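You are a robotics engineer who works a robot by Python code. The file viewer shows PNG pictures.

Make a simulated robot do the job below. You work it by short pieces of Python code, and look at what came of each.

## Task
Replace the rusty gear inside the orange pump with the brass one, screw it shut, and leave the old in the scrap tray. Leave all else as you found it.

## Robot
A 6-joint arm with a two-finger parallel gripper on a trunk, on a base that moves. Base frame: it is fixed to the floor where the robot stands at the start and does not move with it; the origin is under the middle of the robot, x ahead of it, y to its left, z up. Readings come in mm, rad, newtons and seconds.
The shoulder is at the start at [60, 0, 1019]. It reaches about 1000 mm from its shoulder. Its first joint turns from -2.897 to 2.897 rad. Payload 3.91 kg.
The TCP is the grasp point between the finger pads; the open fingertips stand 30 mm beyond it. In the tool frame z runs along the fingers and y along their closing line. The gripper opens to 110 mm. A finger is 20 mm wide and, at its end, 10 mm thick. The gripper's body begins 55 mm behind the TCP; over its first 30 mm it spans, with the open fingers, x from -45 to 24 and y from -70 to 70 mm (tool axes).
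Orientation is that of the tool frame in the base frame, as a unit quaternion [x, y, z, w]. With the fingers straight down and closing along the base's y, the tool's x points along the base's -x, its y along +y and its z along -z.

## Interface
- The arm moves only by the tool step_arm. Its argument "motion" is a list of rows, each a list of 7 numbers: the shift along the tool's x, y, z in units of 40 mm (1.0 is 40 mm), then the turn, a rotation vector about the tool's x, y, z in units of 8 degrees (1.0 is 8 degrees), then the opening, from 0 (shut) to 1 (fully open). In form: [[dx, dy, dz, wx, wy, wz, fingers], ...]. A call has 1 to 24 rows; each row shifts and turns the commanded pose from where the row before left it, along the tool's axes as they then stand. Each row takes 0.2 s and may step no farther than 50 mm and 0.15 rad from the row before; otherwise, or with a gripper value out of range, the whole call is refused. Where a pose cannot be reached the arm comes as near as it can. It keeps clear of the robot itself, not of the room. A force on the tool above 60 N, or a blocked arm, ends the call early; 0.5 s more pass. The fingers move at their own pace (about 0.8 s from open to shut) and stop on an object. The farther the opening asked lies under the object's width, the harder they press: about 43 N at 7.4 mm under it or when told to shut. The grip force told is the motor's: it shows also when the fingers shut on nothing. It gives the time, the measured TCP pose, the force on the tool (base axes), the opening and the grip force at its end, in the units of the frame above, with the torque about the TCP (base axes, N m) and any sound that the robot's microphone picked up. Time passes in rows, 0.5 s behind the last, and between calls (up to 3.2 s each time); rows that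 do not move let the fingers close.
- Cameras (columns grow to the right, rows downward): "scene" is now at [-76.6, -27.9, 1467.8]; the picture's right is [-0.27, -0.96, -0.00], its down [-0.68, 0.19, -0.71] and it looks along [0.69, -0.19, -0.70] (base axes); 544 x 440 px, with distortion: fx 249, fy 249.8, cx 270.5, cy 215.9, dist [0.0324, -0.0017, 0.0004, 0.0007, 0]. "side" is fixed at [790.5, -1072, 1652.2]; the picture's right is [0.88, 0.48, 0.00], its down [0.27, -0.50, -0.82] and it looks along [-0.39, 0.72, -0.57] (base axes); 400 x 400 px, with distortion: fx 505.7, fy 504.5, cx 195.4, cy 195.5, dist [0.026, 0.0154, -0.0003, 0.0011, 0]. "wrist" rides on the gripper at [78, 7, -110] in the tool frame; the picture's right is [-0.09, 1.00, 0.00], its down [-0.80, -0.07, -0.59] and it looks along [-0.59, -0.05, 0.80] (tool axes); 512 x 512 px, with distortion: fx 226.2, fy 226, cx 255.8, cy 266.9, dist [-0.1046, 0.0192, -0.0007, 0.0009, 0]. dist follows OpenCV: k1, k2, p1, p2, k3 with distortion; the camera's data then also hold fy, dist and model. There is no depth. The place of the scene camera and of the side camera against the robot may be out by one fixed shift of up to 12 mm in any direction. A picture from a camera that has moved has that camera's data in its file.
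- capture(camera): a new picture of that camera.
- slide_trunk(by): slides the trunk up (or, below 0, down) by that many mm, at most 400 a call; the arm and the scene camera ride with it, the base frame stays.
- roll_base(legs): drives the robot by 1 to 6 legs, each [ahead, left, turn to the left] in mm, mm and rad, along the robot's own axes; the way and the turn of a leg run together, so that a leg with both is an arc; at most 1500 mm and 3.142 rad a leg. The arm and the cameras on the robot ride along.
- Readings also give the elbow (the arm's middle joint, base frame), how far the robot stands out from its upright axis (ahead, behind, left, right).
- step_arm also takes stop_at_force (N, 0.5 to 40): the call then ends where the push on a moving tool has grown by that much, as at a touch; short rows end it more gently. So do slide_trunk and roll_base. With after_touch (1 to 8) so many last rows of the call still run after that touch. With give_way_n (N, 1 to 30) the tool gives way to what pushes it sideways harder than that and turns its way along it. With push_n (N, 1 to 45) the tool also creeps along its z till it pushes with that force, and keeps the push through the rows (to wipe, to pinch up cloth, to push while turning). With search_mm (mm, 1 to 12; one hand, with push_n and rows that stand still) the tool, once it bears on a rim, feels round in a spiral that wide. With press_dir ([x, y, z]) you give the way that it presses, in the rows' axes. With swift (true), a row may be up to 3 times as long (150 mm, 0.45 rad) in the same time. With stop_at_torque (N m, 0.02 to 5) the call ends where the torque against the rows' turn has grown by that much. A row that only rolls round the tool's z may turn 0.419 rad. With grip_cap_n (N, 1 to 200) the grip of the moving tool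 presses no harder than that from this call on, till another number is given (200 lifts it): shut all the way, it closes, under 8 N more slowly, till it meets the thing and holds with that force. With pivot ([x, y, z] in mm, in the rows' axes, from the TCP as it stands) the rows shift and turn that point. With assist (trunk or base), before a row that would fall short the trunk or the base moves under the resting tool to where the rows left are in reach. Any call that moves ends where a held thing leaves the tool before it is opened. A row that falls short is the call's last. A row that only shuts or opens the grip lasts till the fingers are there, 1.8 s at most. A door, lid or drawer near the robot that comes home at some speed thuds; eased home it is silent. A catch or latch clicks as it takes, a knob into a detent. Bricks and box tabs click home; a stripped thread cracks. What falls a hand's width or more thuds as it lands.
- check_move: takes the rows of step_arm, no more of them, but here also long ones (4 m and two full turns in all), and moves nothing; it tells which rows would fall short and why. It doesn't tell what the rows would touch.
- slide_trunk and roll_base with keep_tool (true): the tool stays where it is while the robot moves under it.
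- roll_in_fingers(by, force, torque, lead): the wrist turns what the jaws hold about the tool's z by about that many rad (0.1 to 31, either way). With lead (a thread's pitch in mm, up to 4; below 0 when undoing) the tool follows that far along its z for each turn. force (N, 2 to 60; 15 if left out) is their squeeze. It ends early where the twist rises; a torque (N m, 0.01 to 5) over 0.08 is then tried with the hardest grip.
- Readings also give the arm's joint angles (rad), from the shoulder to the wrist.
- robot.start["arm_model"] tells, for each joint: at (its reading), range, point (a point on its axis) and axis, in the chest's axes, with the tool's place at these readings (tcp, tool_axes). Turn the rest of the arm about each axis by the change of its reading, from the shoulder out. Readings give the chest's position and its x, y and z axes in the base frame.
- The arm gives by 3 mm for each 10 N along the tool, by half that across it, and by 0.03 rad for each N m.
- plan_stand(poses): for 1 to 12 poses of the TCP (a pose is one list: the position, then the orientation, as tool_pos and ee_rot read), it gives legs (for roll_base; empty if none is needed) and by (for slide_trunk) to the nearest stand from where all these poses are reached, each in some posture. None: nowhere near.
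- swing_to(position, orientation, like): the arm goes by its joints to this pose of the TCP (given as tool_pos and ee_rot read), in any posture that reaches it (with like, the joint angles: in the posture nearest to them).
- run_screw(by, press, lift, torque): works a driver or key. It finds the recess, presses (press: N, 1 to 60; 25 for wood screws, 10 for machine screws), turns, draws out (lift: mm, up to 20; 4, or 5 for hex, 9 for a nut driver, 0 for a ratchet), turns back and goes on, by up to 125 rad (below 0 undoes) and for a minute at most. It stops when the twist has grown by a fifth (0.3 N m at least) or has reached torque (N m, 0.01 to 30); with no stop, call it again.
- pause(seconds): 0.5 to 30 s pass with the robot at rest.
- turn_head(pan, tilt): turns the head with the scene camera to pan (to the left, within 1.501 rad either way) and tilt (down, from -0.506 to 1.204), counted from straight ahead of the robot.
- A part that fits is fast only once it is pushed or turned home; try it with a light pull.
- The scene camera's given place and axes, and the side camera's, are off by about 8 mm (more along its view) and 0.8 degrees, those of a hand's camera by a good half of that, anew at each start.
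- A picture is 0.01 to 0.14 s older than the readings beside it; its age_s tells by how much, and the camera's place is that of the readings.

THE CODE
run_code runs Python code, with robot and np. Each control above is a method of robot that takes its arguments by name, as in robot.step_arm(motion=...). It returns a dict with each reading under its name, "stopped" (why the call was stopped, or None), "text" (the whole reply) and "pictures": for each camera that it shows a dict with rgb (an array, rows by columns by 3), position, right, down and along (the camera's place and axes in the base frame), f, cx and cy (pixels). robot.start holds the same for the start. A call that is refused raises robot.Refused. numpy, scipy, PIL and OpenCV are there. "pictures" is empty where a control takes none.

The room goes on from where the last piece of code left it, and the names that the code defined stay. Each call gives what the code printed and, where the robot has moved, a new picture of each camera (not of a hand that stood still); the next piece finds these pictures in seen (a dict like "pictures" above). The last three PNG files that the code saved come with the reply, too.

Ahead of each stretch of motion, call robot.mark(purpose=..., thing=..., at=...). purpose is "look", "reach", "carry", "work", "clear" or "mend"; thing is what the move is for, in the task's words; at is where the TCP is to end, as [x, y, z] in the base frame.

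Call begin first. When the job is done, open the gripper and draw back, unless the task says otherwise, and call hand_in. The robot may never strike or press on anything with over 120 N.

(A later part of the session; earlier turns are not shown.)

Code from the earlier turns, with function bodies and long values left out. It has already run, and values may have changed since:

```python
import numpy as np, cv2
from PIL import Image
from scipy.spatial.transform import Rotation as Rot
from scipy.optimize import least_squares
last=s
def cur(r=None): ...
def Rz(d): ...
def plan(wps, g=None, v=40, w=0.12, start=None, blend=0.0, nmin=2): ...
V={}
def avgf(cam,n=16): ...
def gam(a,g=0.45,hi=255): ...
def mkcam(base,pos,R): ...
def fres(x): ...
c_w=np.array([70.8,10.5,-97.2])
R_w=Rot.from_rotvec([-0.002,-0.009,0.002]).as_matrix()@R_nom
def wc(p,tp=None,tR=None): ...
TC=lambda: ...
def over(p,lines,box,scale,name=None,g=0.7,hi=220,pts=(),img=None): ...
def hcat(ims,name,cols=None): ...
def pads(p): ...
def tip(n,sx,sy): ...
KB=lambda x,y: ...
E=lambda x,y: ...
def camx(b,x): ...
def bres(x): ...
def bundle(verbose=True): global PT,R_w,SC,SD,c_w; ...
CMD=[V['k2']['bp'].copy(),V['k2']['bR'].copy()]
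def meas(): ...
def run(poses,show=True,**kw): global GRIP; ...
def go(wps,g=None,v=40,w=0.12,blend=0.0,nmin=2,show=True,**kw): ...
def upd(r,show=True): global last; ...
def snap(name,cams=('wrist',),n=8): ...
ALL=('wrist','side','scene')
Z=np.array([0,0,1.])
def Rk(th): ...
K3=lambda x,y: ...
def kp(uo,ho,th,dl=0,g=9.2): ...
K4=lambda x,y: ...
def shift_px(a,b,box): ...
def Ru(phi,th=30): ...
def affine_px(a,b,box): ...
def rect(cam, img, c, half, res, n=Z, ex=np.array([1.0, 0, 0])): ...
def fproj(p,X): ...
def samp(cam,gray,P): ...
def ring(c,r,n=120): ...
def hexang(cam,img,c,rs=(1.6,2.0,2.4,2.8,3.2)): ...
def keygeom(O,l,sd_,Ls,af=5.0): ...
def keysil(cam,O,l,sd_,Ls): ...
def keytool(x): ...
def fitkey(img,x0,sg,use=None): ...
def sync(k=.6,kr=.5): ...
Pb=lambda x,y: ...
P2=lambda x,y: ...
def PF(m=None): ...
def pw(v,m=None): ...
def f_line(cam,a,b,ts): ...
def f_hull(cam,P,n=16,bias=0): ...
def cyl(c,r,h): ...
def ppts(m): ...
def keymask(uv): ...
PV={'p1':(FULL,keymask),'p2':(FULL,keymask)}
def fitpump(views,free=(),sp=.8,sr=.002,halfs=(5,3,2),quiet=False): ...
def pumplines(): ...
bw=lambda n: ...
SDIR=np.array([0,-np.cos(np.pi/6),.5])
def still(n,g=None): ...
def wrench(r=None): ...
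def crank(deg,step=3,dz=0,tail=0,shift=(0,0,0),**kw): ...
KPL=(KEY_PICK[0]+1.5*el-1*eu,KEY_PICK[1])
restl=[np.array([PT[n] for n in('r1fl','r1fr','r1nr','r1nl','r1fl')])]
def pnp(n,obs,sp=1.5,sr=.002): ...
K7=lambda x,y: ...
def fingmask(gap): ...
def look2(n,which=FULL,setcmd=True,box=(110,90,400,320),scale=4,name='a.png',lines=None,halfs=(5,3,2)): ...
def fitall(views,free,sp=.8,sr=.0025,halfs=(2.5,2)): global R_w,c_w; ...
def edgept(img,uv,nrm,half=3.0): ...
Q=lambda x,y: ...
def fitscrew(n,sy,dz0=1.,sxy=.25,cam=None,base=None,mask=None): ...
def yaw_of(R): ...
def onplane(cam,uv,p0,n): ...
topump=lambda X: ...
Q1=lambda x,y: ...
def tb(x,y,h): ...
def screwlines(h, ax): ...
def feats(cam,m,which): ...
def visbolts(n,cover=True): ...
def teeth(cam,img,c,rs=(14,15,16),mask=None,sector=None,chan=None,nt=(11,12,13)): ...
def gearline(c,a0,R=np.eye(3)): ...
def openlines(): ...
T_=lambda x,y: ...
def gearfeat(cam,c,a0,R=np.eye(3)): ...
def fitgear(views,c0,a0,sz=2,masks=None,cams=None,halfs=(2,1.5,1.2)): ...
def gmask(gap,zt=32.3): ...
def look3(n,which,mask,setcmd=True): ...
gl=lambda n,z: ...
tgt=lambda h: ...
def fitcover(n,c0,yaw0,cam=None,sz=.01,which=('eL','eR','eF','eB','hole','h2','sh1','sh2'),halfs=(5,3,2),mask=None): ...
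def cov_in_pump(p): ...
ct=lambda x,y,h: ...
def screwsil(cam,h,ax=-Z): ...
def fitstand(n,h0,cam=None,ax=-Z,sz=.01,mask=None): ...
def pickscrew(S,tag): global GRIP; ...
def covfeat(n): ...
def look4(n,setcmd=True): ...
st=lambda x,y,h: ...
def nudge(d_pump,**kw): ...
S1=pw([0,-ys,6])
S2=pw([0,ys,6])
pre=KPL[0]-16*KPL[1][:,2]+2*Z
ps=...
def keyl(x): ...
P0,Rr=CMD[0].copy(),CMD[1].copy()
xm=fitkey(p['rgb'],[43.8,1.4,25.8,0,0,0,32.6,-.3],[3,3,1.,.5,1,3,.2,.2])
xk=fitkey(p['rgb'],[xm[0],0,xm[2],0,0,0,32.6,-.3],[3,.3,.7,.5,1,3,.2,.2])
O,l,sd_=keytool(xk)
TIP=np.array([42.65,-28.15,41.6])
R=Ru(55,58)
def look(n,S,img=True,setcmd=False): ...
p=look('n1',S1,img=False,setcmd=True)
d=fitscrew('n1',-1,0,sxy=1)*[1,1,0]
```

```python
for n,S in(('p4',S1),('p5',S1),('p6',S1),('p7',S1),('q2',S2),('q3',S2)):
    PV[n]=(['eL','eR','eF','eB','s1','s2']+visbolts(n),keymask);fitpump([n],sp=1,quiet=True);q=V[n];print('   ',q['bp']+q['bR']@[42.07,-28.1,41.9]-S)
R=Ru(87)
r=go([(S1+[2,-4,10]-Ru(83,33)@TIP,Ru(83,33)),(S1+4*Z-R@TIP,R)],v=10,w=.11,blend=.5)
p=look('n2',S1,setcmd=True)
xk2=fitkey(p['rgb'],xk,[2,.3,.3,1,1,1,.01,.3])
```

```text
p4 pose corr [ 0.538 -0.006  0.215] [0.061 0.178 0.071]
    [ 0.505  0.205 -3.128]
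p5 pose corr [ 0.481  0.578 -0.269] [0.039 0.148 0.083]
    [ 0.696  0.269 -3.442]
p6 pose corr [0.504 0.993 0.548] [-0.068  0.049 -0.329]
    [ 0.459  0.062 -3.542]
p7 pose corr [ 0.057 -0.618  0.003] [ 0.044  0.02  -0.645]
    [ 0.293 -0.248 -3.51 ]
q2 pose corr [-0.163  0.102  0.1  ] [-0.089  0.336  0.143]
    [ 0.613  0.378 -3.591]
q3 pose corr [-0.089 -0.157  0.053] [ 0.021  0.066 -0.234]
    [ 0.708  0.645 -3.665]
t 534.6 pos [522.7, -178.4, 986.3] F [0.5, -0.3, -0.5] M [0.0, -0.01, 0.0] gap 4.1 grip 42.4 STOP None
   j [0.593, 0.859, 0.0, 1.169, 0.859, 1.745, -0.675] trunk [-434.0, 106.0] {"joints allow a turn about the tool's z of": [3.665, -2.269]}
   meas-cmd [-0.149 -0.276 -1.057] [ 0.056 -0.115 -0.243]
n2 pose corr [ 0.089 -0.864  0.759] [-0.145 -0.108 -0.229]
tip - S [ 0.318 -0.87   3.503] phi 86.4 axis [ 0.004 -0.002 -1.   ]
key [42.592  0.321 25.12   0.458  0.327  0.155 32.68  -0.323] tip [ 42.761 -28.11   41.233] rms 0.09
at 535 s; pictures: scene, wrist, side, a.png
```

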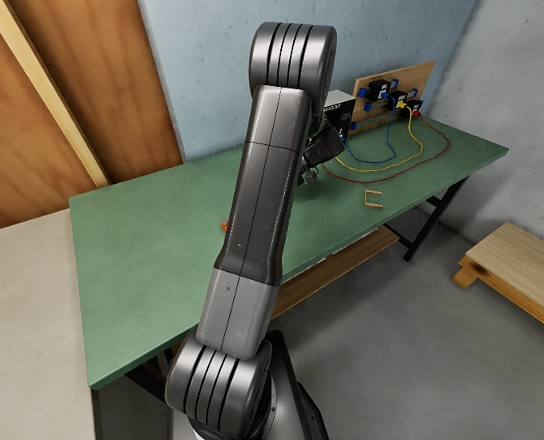

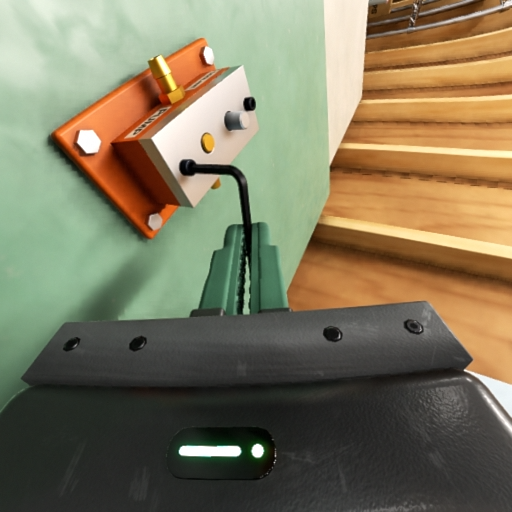

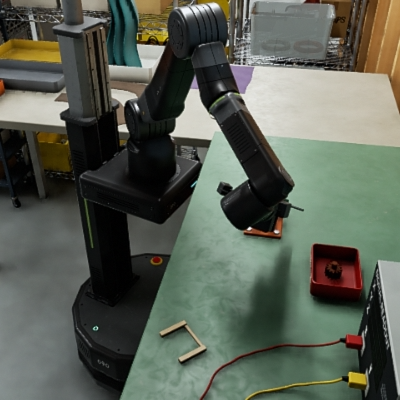

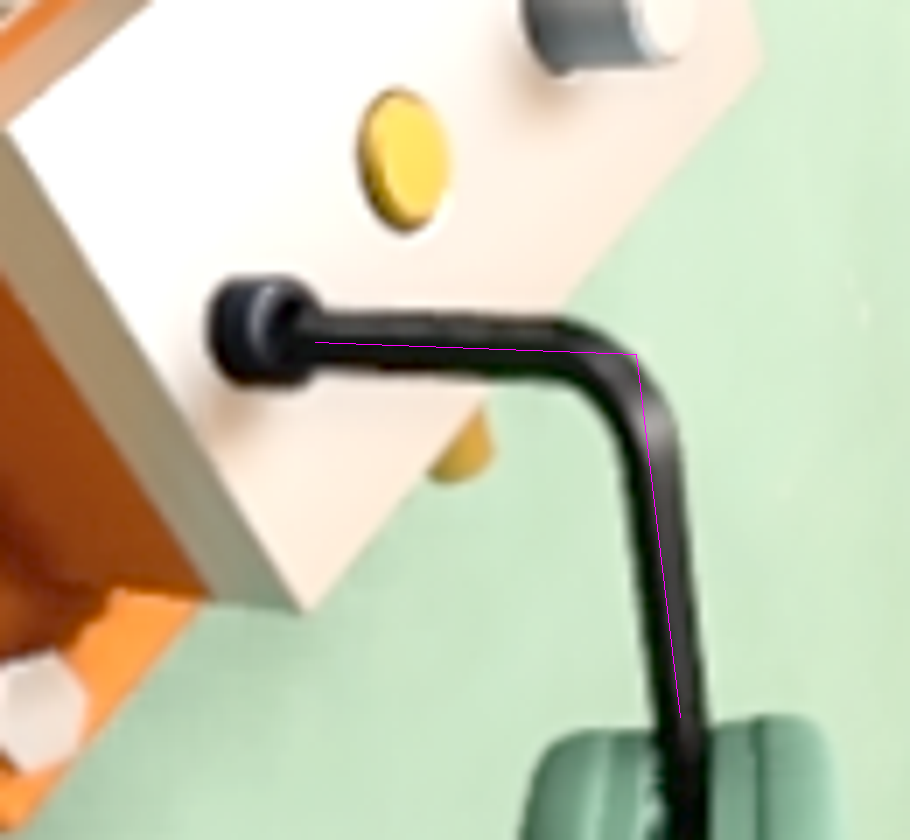

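```python
def keyerr(n,S,sy):
    p=look(n,S,setcmd=False);d=fitscrew(n,sy,0,sxy=.5);e=p['e']-d*[1,1,0];print('err',e);CMD[0]=p['bp'].copy();return e
robot.mark(purpose='work',thing='tighten the near screw',at=list(S1-3*Z-Ru(65)@TIP))
r=go((CMD[0]+[-.35,.7,-2.8],CMD[1]),v=2,show=False)
e=keyerr('n3',S1,-1)
d=-.6*(e-[.15,.2,0])*[1,1,0]
r=run([(CMD[0]+d,CMD[1],0.)]*6,push_n=6,press_dir=list(SDIR));wrench()
e=keyerr('n4',S1,-1)
```

```text
n3 pose corr [-0.62   0.848 -0.341] [-0.036 -0.05  -0.204]
tip - S [-0.53   1.253  0.8  ] phi 86.8 axis [ 0.001  0.005 -1.   ]
n3 screw -1 shift [ 0.019 -0.034  0.194] rms 0.15 n 12
err [-0.549  1.287  0.8  ]
t 537.1 pos [523.1, -177.7, 980.9] F [0.1, -0.7, -0.3] M [-0.01, 0.01, 0.01] gap 4.1 grip 43.4 STOP None
   j [0.59, 0.871, 0.0, 1.166, 0.855, 1.747, -0.679] trunk [-434.0, 106.0] {'mean force': [-0.6, 0.06, 3.03], "joints allow a turn about the tool's z of": [3.665, -2.269]}
   meas [ 522.911 -178.103  981.368]
   F fwd/x/up [-0.7 -0.1 -0.3] M at tip fwd/x/z [ 0.03 -0.03 -0.02]
n4 pose corr [-0.428 -0.2    0.02 ] [ 0.108 -0.035  0.066]
tip - S [-0.015 -0.113 -1.771] phi 87.2 axis [-0.001  0.003 -1.   ]
n4 screw -1 shift [ 0.035 -0.045  0.301] rms 0.24 n 13
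err [-0.05  -0.068 -1.771]
at 537 s; pictures: scene, wrist, side, a.png
```

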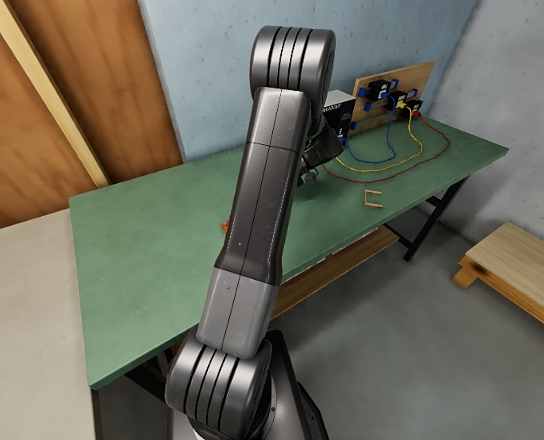

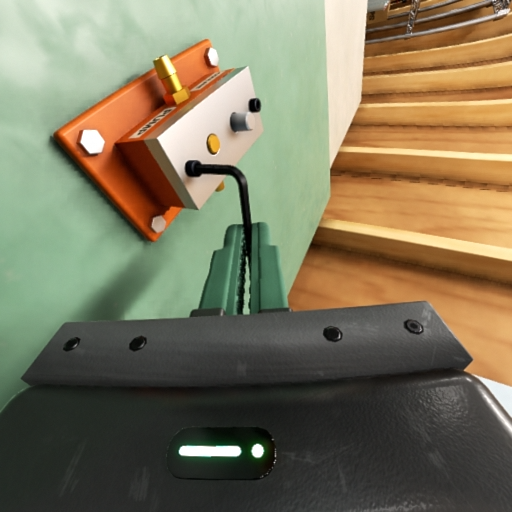

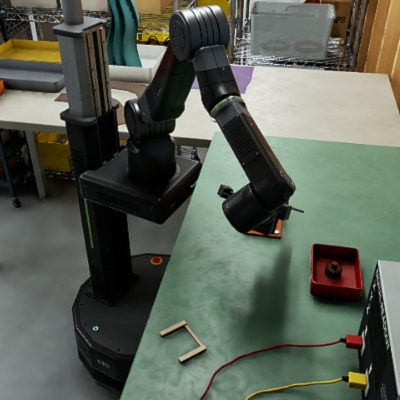

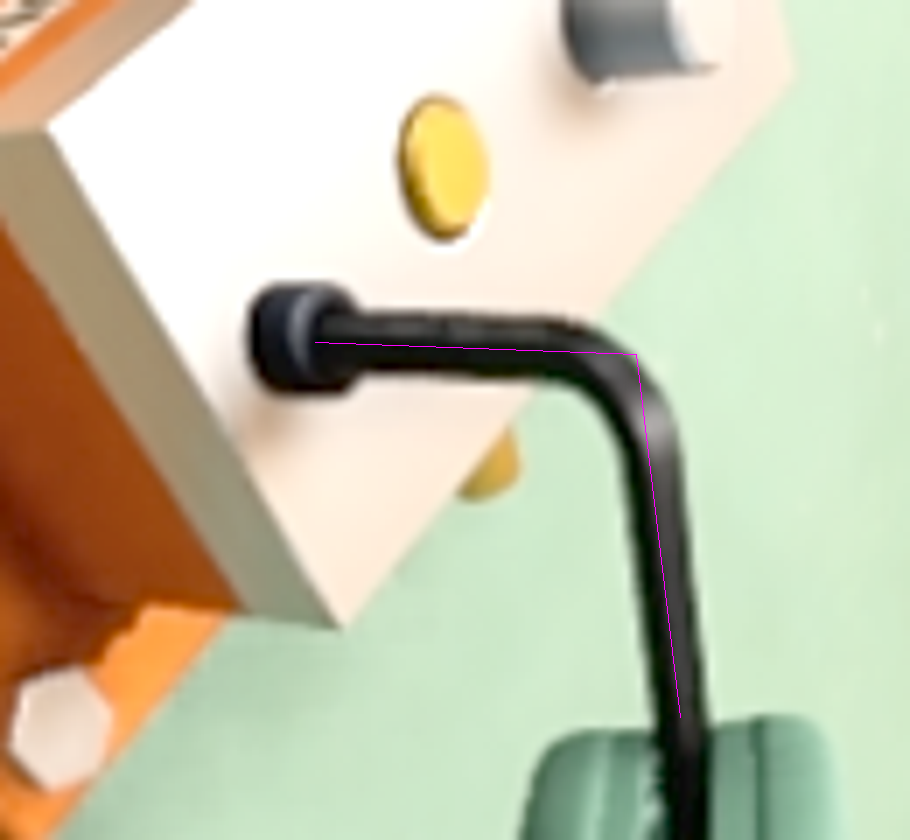

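```python
r=run(still(5),push_n=6,press_dir=list(SDIR));wrench()
e=keyerr('n5',S1,-1)
def twist(r=None):
    r=r or last;p_,Rq=cur(r);F=np.array(r['contact_force']);return (np.array(r['moment'])-np.cross(Rq@TIP/1000,F))[2]
if e[2]<-2.6:
    for i in range(4):
        r=crank(-4,step=2)
        if twist()>.5 or r['stopped']: break
    p=look('n6',S1);xk2=fitkey(p['rgb'],xk,[2,.5,1,3,3,2,.01,.3])
```

```text
t 538.3 pos [522.1, -178.3, 979.8] F [0.1, -0.3, 5.9] M [0.12, 0.22, -0.04] gap 4.1 grip 42.6 STOP None
   j [0.59, 0.878, 0.0, 1.162, 0.857, 1.751, -0.677] trunk [-434.0, 106.0] {'mean force': [-0.15, -0.58, 4.05], "joints allow a turn about the tool's z of": [3.665, -2.269]}
   meas [ 522.32  -177.349  979.714]
   F fwd/x/up [-0.3 -0.1  5.9] M at tip fwd/x/z [-0.02  0.01 -0.05]
n5 pose corr [ 0.447 -0.89   0.095] [-0.077 -0.254  0.066]
tip - S [ 0.036  0.192 -3.003] phi 87.4 axis [-0.005  0.009 -1.   ]
n5 screw -1 shift [ 0.042 -0.037  0.263] rms 0.24 n 12
err [-0.007  0.229 -3.003]
t 539.0 pos [520.9, -181.6, 978.2] F [0.9, -0.6, 6.0] M [0.13, 0.14, 0.0] gap 4.1 grip 42.7 STOP None
   j [0.611, 0.859, 0.0, 1.197, 0.887, 1.703, -0.663] trunk [-434.0, 106.0] {"joints allow a turn about the tool's z of": [3.665, -2.269]}
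   meas-cmd [-0.138 -0.562 -1.08 ] [-0.092 -0.496 -0.145]
   F fwd/x/up [-0.5 -1.   6. ] M at tip fwd/x/z [-0.06  0.    0.  ]
t 539.7 pos [519.4, -184.2, 978.8] F [1.6, 1.4, 5.4] M [0.22, -0.08, 0.11] gap 4.1 grip 42.8 STOP None
   j [0.628, 0.843, 0.0, 1.23, 0.913, 1.658, -0.651] trunk [-434.0, 106.0] {"joints allow a turn about the tool's z of": [3.665, -2.269]}
   meas-cmd [ 0.681  0.482 -1.172] [-0.138 -0.752 -0.022]
   F fwd/x/up [ 1.7 -1.3  5.4] M at tip fwd/x/z [-0.21 -0.04  0.21]
t 540.4 pos [517.6, -185.0, 978.3] F [2.3, 2.3, 5.4] M [0.19, -0.11, 0.14] gap 4.1 grip 43.2 STOP None
   j [0.644, 0.826, 0.0, 1.264, 0.939, 1.614, -0.642] trunk [-434.0, 106.0] {"joints allow a turn about the tool's z of": [3.491, -2.269]}
   meas-cmd [ 1.122  1.978 -0.801] [-0.08  -0.979  0.238]
   F fwd/x/up [ 2.8 -1.7  5.4] M at tip fwd/x/z [-0.21  0.03  0.3 ]
t 541.1 pos [515.3, -187.0, 978.5] F [2.7, 1.4, 5.9] M [0.12, -0.19, 0.19] gap 4.1 grip 42.4 STOP None
   j [0.663, 0.805, 0.0, 1.304, 0.969, 1.564, -0.632] trunk [-434.0, 106.0] {"joints allow a turn about the tool's z of": [3.491, -2.269]}
   meas-cmd [ 1.136  1.668 -0.978] [-0.182 -0.851  0.149]
   F fwd/x/up [ 2.2 -2.1  5.9] M at tip fwd/x/z [-0.3   0.06  0.33]
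n6 pose corr [-0.252  0.123  0.588] [-0.079 -0.152  0.394]
tip - S [ 1.206  1.573 -3.914] phi 71.5 axis [ 0.011  0.008 -1.   ]
key [41.72  -0.047 24.959  0.053  4.691  0.149 32.68  -0.159] tip [ 43.128 -28.362  41.215] rms 0.45
at 541 s; pictures: scene, wrist, side, a.png
```

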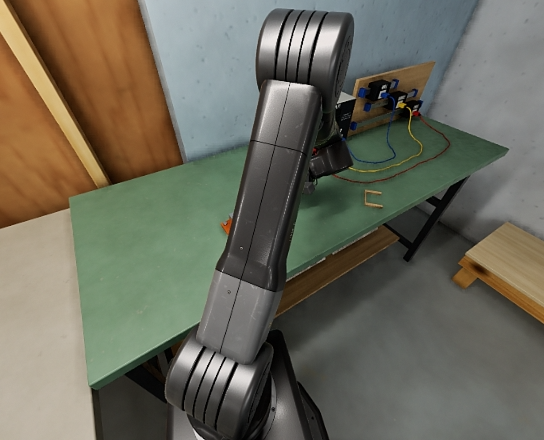

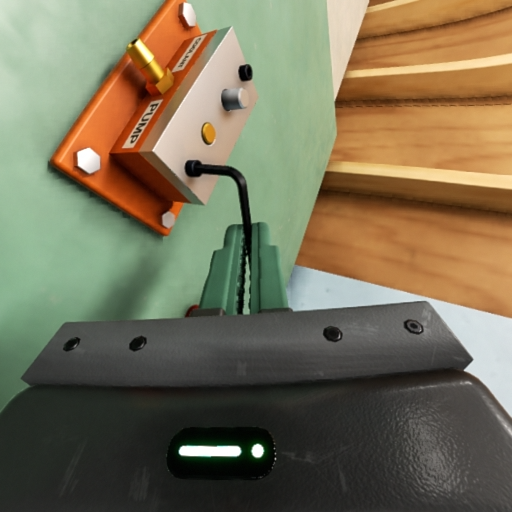

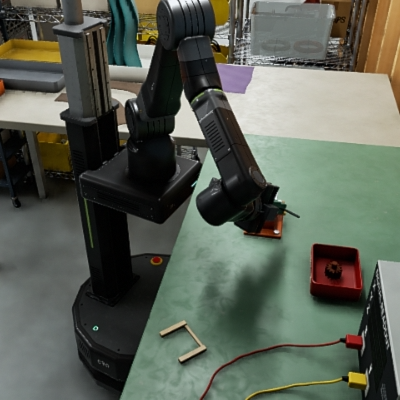

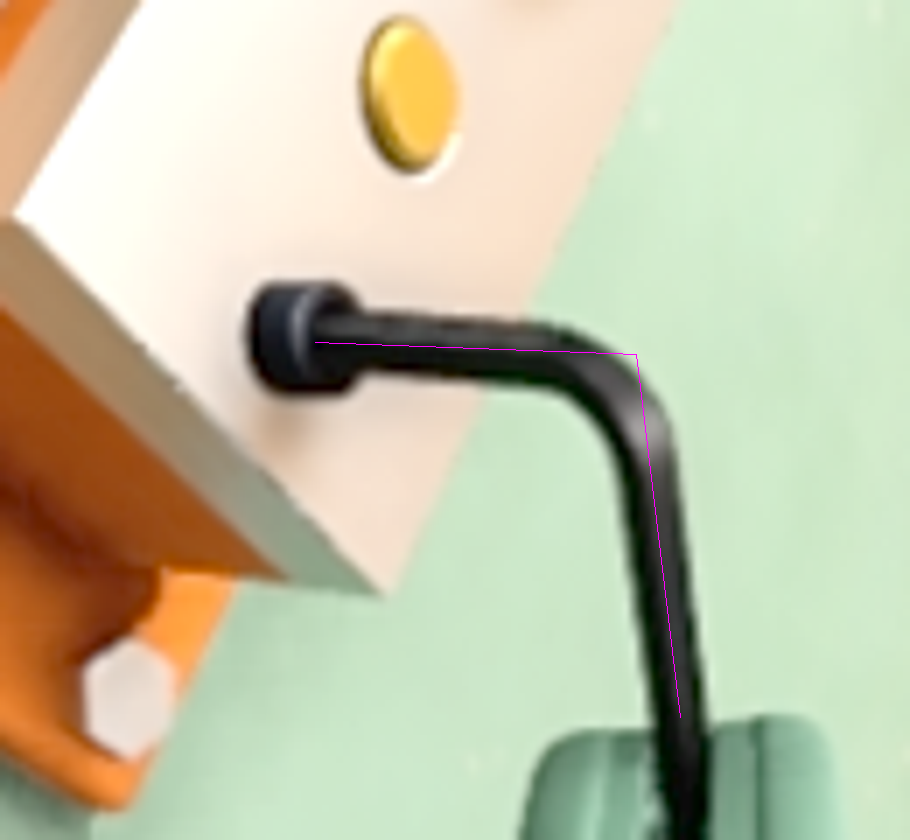

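```python
def fwd(): h=CMD[1][:,2]*[1,1,0];return h/np.linalg.norm(h)
def keyfit2(n,S,depth=-3.1):
    # key pose in the tool, with its tip known to be in the socket
    q=V[n];t=(S+depth*Z-q['bp'])@q['bR'];x=np.array(xk,float);x0=x.copy();cam=TC();sg=np.array([3,1,5,6,10,2,.01,.1])
    for it in range(3):
        ob=[edgept(q['rgb'],uv,n_,3) for uv,n_ in keysil(cam,*keytool(x),x[6])][:16];wt=np.array([min(1,g/25)*(g>8) for _,g in ob])
        rf=lambda x:np.array([(e-uv)@n_-x[7] for (uv,n_),(e,g) in zip(keysil(cam,*keytool(x),x[6]),ob)])
        tp=lambda x:keytool(x)[0]+x[6]*keytool(x)[2]
        x=least_squares(lambda x:np.r_[rf(x)*wt/.25,(x-x0)/sg,(tp(x)-t)/.4],x,loss='soft_l1').x
    O_,l_,s_=keytool(x);print('   key',x[:6],'at pad',O_-l_*O_[0]/l_[0],'tip',tp(x),'axis world',q['bR']@s_);return x
keyfit2('n5',S1);keyfit2('n6',S1)
for i in range(2):
    r=crank(-1.5,step=1,shift=-1.6*fwd())
    p=look('n7',S1);x_=keyfit2('n7',S1)
    if twist()>.6 or r['stopped'] or r['finger_gap']>4.9: break
```

```text
key [42.428  0.373 25.666  1.075  0.563  0.205] at pad [ 0.     0.217 26.081] tip [ 42.687 -28.23   41.471] axis world [-0.014 -0.01  -1.   ]
   key [42.23   0.081 23.239 -0.114  3.938  0.036] at pad [ 0.     0.057 26.146] tip [ 43.372 -28.188  39.595] axis world [-0.022  0.02  -1.   ]
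t 541.7 pos [514.4, -188.5, 979.8] F [4.1, 3.7, 4.8] M [0.18, -0.29, 0.12] gap 4.1 grip 42.2 STOP None
   j [0.668, 0.798, 0.0, 1.316, 0.977, 1.548, -0.628] trunk [-434.0, 106.0] {"joints allow a turn about the tool's z of": [3.491, -2.269]}
   meas-cmd [ 0.989  2.806 -0.205] [-0.196 -0.922  0.386]
   F fwd/x/up [ 4.9 -2.6  4.8] M at tip fwd/x/z [-0.3   0.06  0.38]
n7 pose corr [ 0.394  0.479 -0.114] [-0.086 -0.073  0.167]
tip - S [ 1.176  1.535 -3.841] phi 70.0 axis [ 0.011  0.008 -1.   ]
   key [42.272  0.047 23.324 -0.05   3.599 -0.041] at pad [ 0.     0.078 25.983] tip [ 43.278 -28.24   39.658] axis world [-0.018  0.018 -1.   ]
t 542.4 pos [513.7, -190.3, 979.0] F [4.5, 6.0, 6.0] M [0.21, -0.24, 0.03] gap 4.1 grip 43.0 STOP None
   j [0.679, 0.792, 0.0, 1.33, 0.993, 1.531, -0.628] trunk [-434.0, 106.0] {"joints allow a turn about the tool's z of": [3.491, -2.269]}
   meas-cmd [ 2.39   3.423 -0.491] [-0.092 -1.182 -0.002]
   F fwd/x/up [ 7.3 -2.   6. ] M at tip fwd/x/z [-0.31  0.18  0.38]
n7 pose corr [-0.527  1.099  0.101] [-0.111  0.047  0.452]
tip - S [ 1.276  1.4   -3.923] phi 68.3 axis [ 0.014  0.009 -1.   ]
   key [42.293  0.078 23.192 -0.354  3.731  0.005] at pad [ 0.     0.083 25.951] tip [ 43.365 -28.122  39.672] axis world [-0.015  0.026 -1.   ]
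at 542 s; pictures: scene, wrist, side, a.png
```

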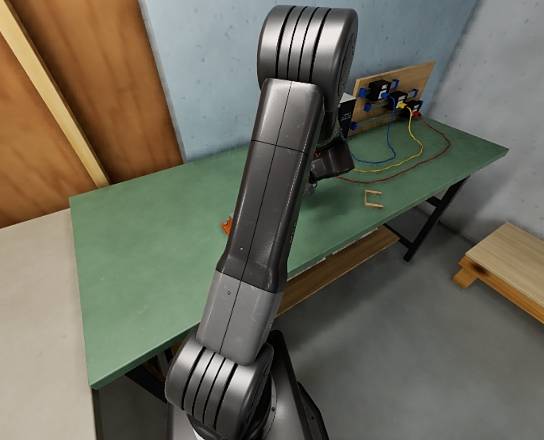

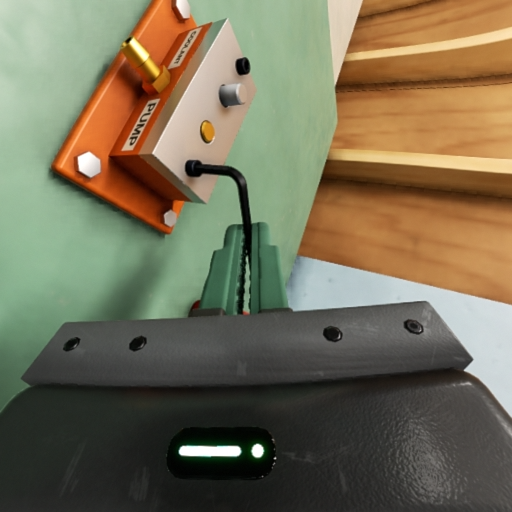

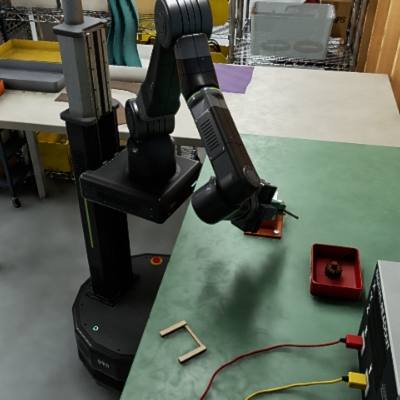

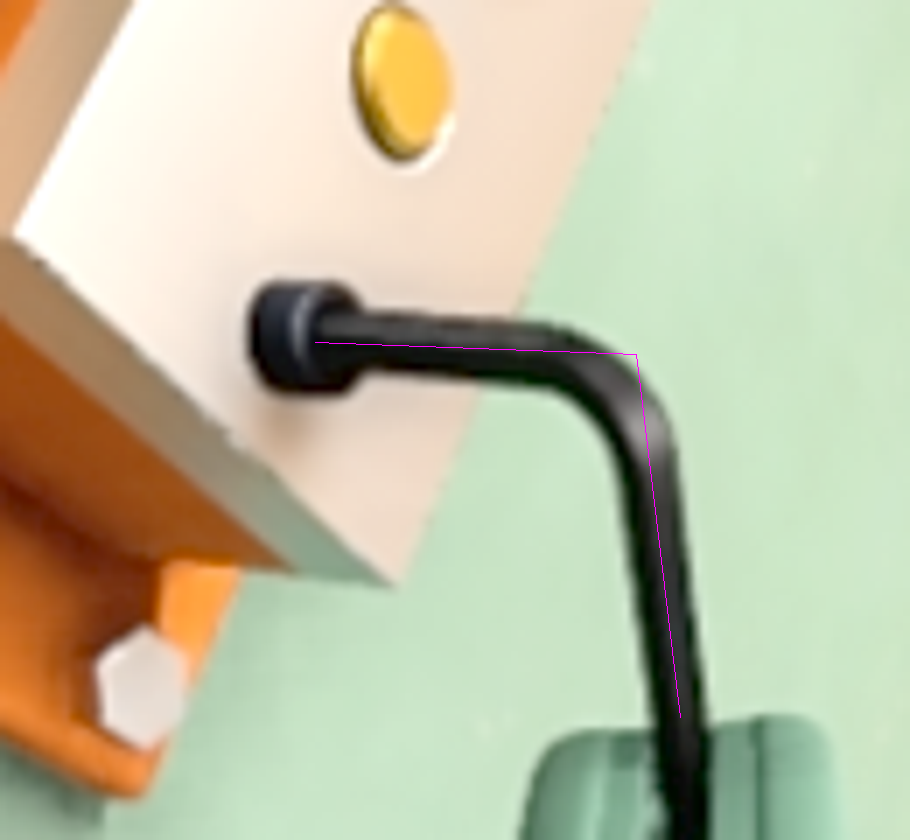

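```python
for i in range(3):
    r=crank(-4,step=2,shift=-.35*fwd())
    p=look('n8',S1);x_=keyfit2('n8',S1)
    if twist()>.52 or r['stopped'] or r['finger_gap']>4.9 or x_[4]>7.5: break
print(last['text'])
```

```text
t 543.0 pos [510.1, -191.7, 979.0] F [6.9, 6.9, 5.6] M [0.15, -0.35, -0.02] gap 4.1 grip 42.7 STOP None
   j [0.696, 0.773, 0.0, 1.368, 1.025, 1.485, -0.621] trunk [-434.0, 106.0] {"joints allow a turn about the tool's z of": [3.491, -2.269]}
   meas-cmd [ 1.485  4.121 -0.813] [ 0.026 -1.319  0.005]
   F fwd/x/up [ 9.2 -3.3  5.6] M at tip fwd/x/z [-0.34  0.25  0.44]
n8 pose corr [0.515 0.531 0.315] [-0.085  0.014  0.457]
tip - S [ 1.39   1.332 -3.972] phi 64.3 axis [ 0.018  0.012 -1.   ]
   key [42.254  0.083 23.118 -0.455  4.387 -0.047] at pad [ 0.     0.13  26.359] tip [ 43.489 -28.089  39.635] axis world [-0.014  0.035 -0.999]
t 543.8 pos [507.5, -193.3, 978.9] F [3.9, 5.7, 5.9] M [0.11, -0.26, 0.16] gap 4.1 grip 43.1 STOP None
   j [0.712, 0.754, 0.0, 1.407, 1.056, 1.436, -0.614] trunk [-434.0, 106.0] {"joints allow a turn about the tool's z of": [3.491, -2.269]}
   meas-cmd [ 1.669  4.458 -0.455] [ 0.119 -1.358  0.033]
   F fwd/x/up [ 6.9 -0.6  5.9] M at tip fwd/x/z [-0.4   0.22  0.46]
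n8 pose corr [ 0.485  0.307 -0.124] [-0.131  0.008  0.212]
tip - S [ 1.566  1.285 -3.978] phi 60.1 axis [ 0.019  0.013 -1.   ]
   key [42.254  0.093 23.094 -0.344  4.548 -0.049] at pad [ 0.     0.139 26.455] tip [ 43.533 -28.11   39.553] axis world [-0.012  0.037 -0.999]
t 544.4 pos [504.5, -195.9, 979.5] F [6.2, 6.3, 2.5] M [0.02, -0.35, 0.04] gap 4.1 grip 42.8 STOP None
   j [0.724, 0.733, 0.0, 1.445, 1.086, 1.386, -0.611] trunk [-434.0, 106.0] {"joints allow a turn about the tool's z of": [3.491, -2.269]}
   meas-cmd [ 1.936  4.734 -0.151] [-0.148 -1.563  0.001]
   F fwd/x/up [ 8.7 -1.7  2.5] M at tip fwd/x/z [-0.31  0.23  0.44]
n8 pose corr [ 0.487  0.588 -0.226] [-0.173  0.203  0.314]
tip - S [ 1.613  1.281 -3.94 ] phi 56.1 axis [ 0.02   0.008 -1.   ]
   key [42.243  0.081 23.127 -0.187  4.001  0.005] at pad [ 0.     0.082 26.081] tip [ 43.389 -28.167  39.519] axis world [-0.008  0.03  -1.   ]
time: 544.4
tool_pos: [504.5, -195.9, 979.5]
ee_rot: [0.247, 0.824, 0.486, 0.154]
contact_force: [6.2, 6.3, 2.5]
moment: [0.02, -0.35, 0.04]
finger_gap: 4.1
grasp_force: 42.8
joint angles: [0.724, 0.733, 0.0, 1.445, 1.086, 1.386, -0.611]
elbow: [249.2, -168.4, 1371.3]
joints allow a turn about the tool's z of: [3.491, -2.269]
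trunk travel left (down, up): [-434.0, 106.0]
robot x, y, heading: [1.2, -1.5, -0.002]
stands out: [530.0, 280.0, 280.0, 398.0]
chest position: [0.9, -1.1, 1018.5]
chest axes: [[1.0, 0.0001, -0.0012], [-0.0001, 1.0, 0.0003], [0.0012, -0.0003, 1.0]]
head pan, tilt: [-0.269, 0.78]
at 544 s; pictures: scene, wrist, side, a.png
```

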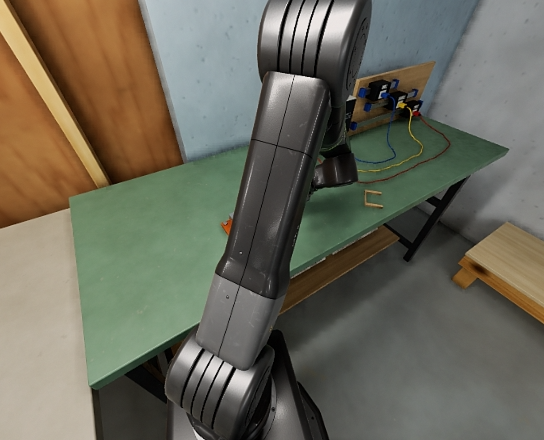

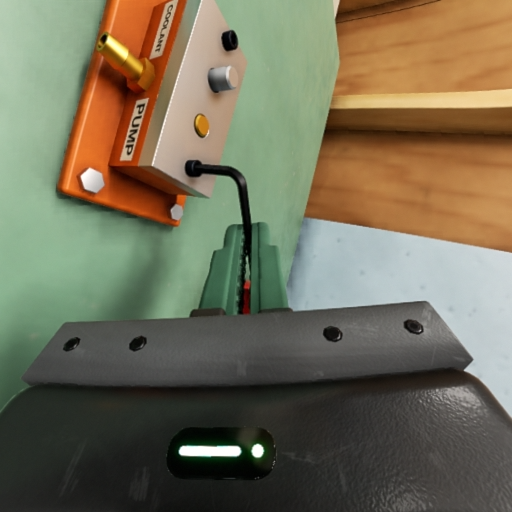

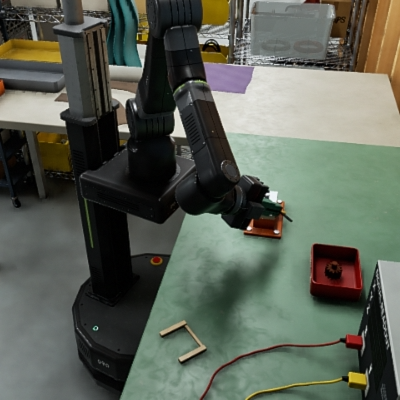

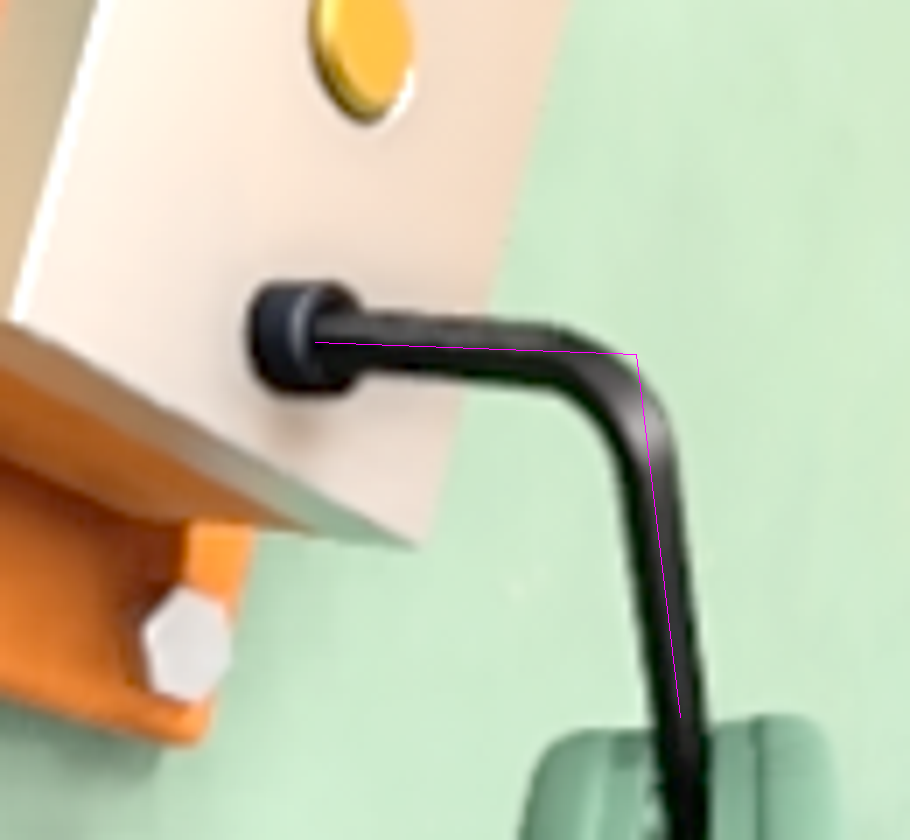

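```python
r=crank(2.0,step=1,shift=5.6*fwd())
robot.mark(purpose='carry',thing='hex key to the far screw',at=list(S2+3*Z-Ru(72)@TIP))
r=go((CMD[0]+19*Z,CMD[1]),v=6,stop_at_force=12);wrench()
p=look('n9',S1,img=False,setcmd=True)
def keyfit3(n,zpad=26.1):
    q=V[n];x=np.array(x_,float);x0=np.r_[x[:3],0,x[4],0,xk[6],-.3];cam=TC();sg=np.array([3,.3,5,1,10,1,.01,.1])
    for it in range(3):
        ob=[edgept(q['rgb'],uv,n_,2.5) for uv,n_ in keysil(cam,*keytool(x),x[6])];wt=np.array([min(1,g/25)*(g>8) for _,g in ob]);wt[-1]*=2
        rf=lambda x:np.array([(e-uv)@n_-x[7] for (uv,n_),(e,g) in zip(keysil(cam,*keytool(x),x[6]),ob)])
        pad=lambda x:keytool(x)[0]-keytool(x)[1]*x[0]/keytool(x)[1][0]
        x=least_squares(lambda x:np.r_[rf(x)*wt/.2,(x-x0)/sg,(pad(x)[2]-zpad)/.25],x,loss='soft_l1').x
    O_,l_,s_=keytool(x);print('   key',x[:6],'at pad',pad(x),'tip',O_+x[6]*s_,'rms',np.sqrt(np.mean((rf(x)*wt)**2)));return x
xn=keyfit3('n9')
over(mkcam(p,c_w,R_w),keyl(xn),(150,120,280,240),7,'a.png',g=.6,hi=200)
```

```text
t 545.1 pos [507.1, -195.1, 978.6] F [0.0, -1.8, 3.2] M [0.06, 0.02, 0.0] gap 4.1 grip 42.9 STOP None
   j [0.712, 0.742, 0.0, 1.424, 1.061, 1.405, -0.595] trunk [-434.0, 106.0] {"joints allow a turn about the tool's z of": [3.491, -2.269]}
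   meas-cmd [ 0.23   0.268 -0.727] [-0.319 -0.672 -0.119]
   F fwd/x/up [-1.5 -1.   3.2] M at tip fwd/x/z [-0.04 -0.04 -0.04]
t 546.4 pos [507.3, -193.1, 996.7] F [0.3, -0.7, -0.1] M [0.02, 0.01, 0.05] gap 4.1 grip 42.4 STOP None
   j [0.71, 0.709, 0.0, 1.419, 1.054, 1.421, -0.562] trunk [-434.0, 106.0] {"joints allow a turn about the tool's z of": [3.491, -2.443]}
   meas-cmd [-0.605  1.483 -1.977] [-0.565 -0.602 -0.122]
   F fwd/x/up [-0.4 -0.6 -0.1] M at tip fwd/x/z [ 0.05 -0.03  0.05]
n9 pose corr [ 0.496 -0.181 -1.428] [-0.09   0.071  0.128]
tip - S [ 1.753  1.789 12.109] phi 58.1 axis [ 0.006  0.002 -1.   ]
   key [42.436  0.224 22.655  1.674  4.618 -0.01 ] at pad [ 0.     0.181 26.083] tip [ 43.714 -28.543  38.109] rms 0.07487800641992153
at 546 s; pictures: scene, wrist, side, a.png
```

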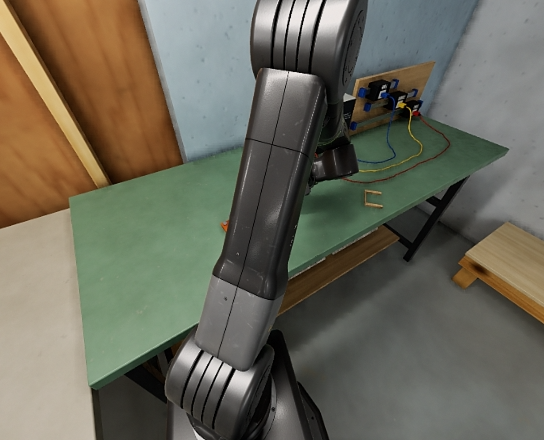

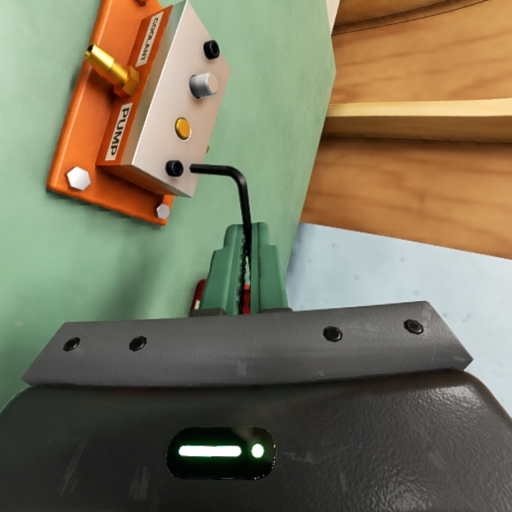

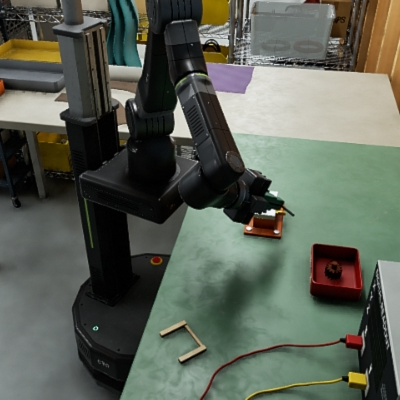

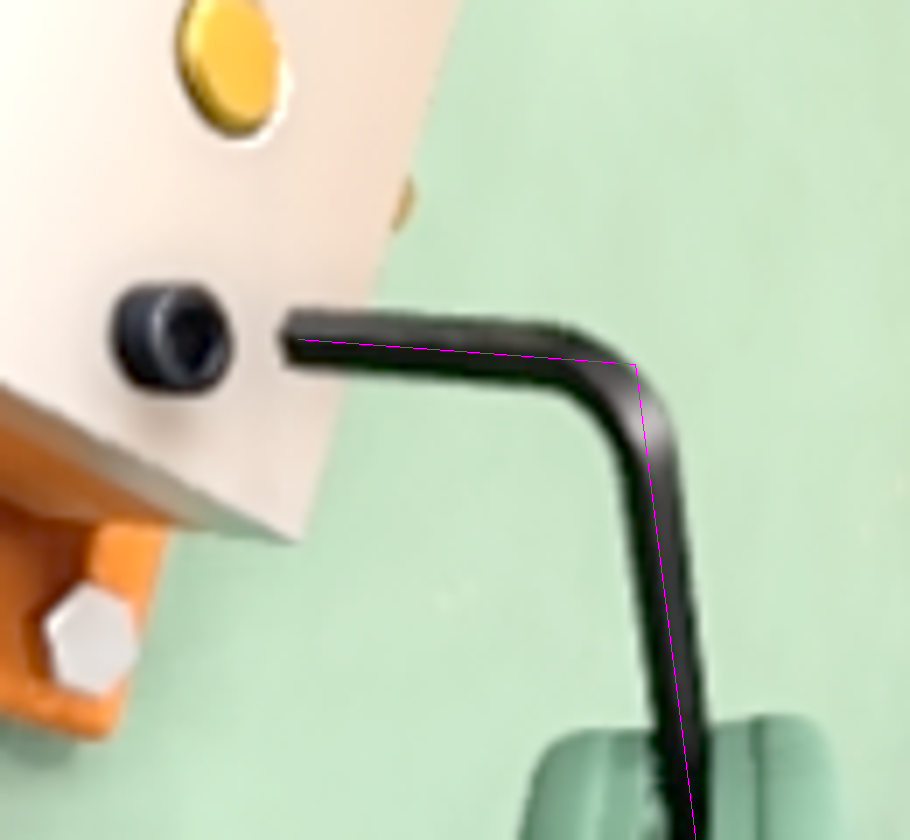

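```python
xk=xn.copy();RK=Rot.from_rotvec(np.radians([1.3,4.5,0])).as_matrix();O,l,sd_=keytool(xk);TIP=np.array([43.65,-28.5,38.4]);SDIR=RK@np.array([0,-np.cos(np.pi/6),.5])
Rv=lambda phi:Ru(phi)@RK.T
R=Rv(76);Rm=Rv(73)
r=go([(pw([0,30,21])-Rm@TIP,Rm),(S2+4*Z-R@TIP,R)],v=14,w=.11,blend=.7)
e=keyerr('o1',S2,1)
r=go((CMD[0]-.5*(e-[.3,.3,0])*[1,1,0]-(e[2]-1)*Z,CMD[1]),v=2,show=False)
e=keyerr('o2',S2,1)
```

```text
t 548.4 pos [490.5, -106.3, 987.8] F [1.1, -0.4, -0.5] M [-0.03, -0.01, 0.01] gap 4.1 grip 43.2 STOP None
   j [0.569, 0.684, 0.0, 1.518, 1.037, 1.459, -0.702] trunk [-434.0, 106.0] {"joints allow a turn about the tool's z of": [3.665, -2.269]}
   meas-cmd [0.755 0.524 0.702] [ 0.495  0.208 -0.053]
o1 pose corr [-0.014 -0.822  0.377] [-0.122  0.008  0.188]
tip - S [ 0.496 -0.085  5.417] phi 71.2 axis [-0.004  0.006 -1.   ]
o1 screw 1 shift [0.022 0.116 0.003] rms 0.27 n 19
err [ 0.474 -0.202  5.417]
o2 pose corr [-0.536  0.613 -0.373] [-0.057  0.172  0.054]
tip - S [-0.433  0.684  1.308] phi 71.1 axis [-0.004  0.005 -1.   ]
o2 screw 1 shift [-0.069 -0.013  0.078] rms 0.17 n 13
err [-0.363  0.697  1.308]
at 550 s; pictures: scene, wrist, side, a.png
```

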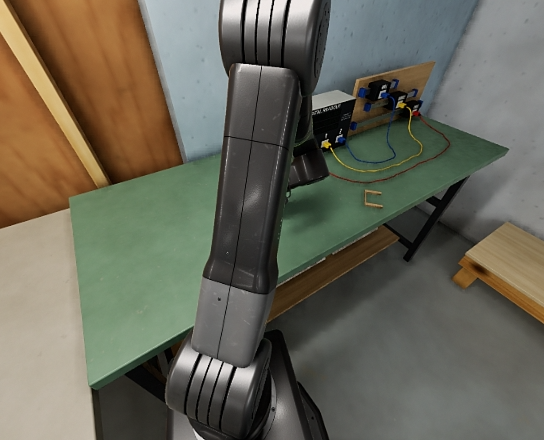

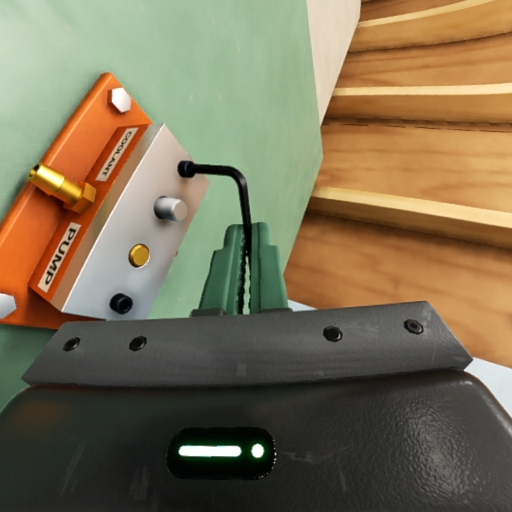

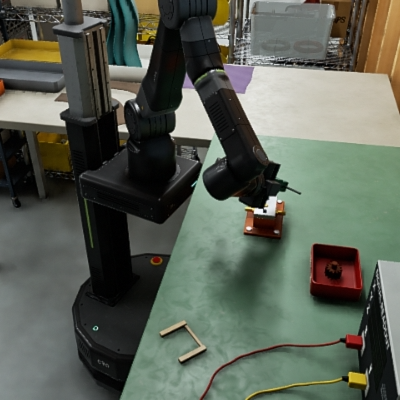

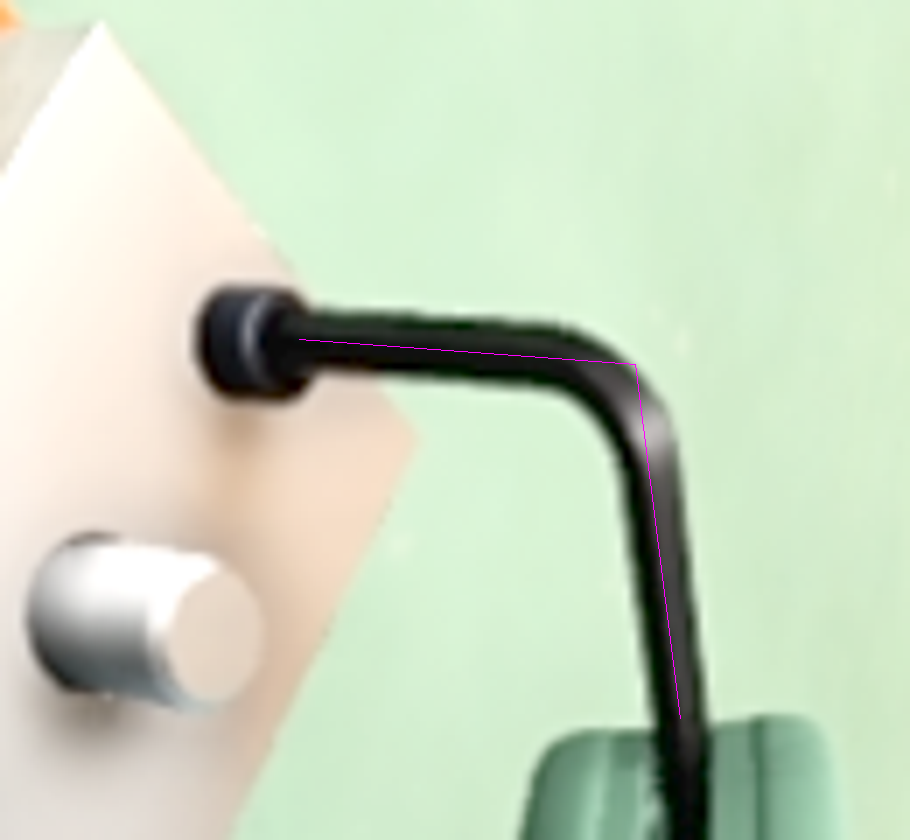

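```python
robot.mark(purpose='work',thing='tighten the far screw',at=list(S2-3*Z-Rv(52)@TIP))
d=-.6*(e-[.2,.25,0])*[1,1,0]
r=run([(CMD[0]+d,CMD[1],0.)]*9,push_n=6,press_dir=list(SDIR));wrench()
e=keyerr('o3',S2,1)
```

```text
t 551.5 pos [488.6, -107.3, 978.4] F [0.4, -1.5, 4.8] M [0.11, 0.15, 0.0] gap 4.1 grip 42.8 STOP None
   j [0.571, 0.703, 0.0, 1.52, 1.038, 1.452, -0.716] trunk [-434.0, 106.0] {'mean force': [0.14, -0.99, 2.85], "joints allow a turn about the tool's z of": [3.665, -2.269]}
   meas [ 489.104 -107.163  979.266]
   F fwd/x/up [-1.3 -1.   4.8] M at tip fwd/x/z [ 0.01 -0.02 -0.04]
o3 pose corr [0.48  0.278 0.033] [-0.051  0.085  0.146]
tip - S [-0.299 -0.074 -3.274] phi 71.3 axis [-0.006  0.011 -1.   ]
o3 screw 1 shift [-0.08  -0.004  0.073] rms 0.22 n 14
err [-0.219 -0.069 -3.274]
at 552 s; pictures: scene, wrist, side, a.png
```

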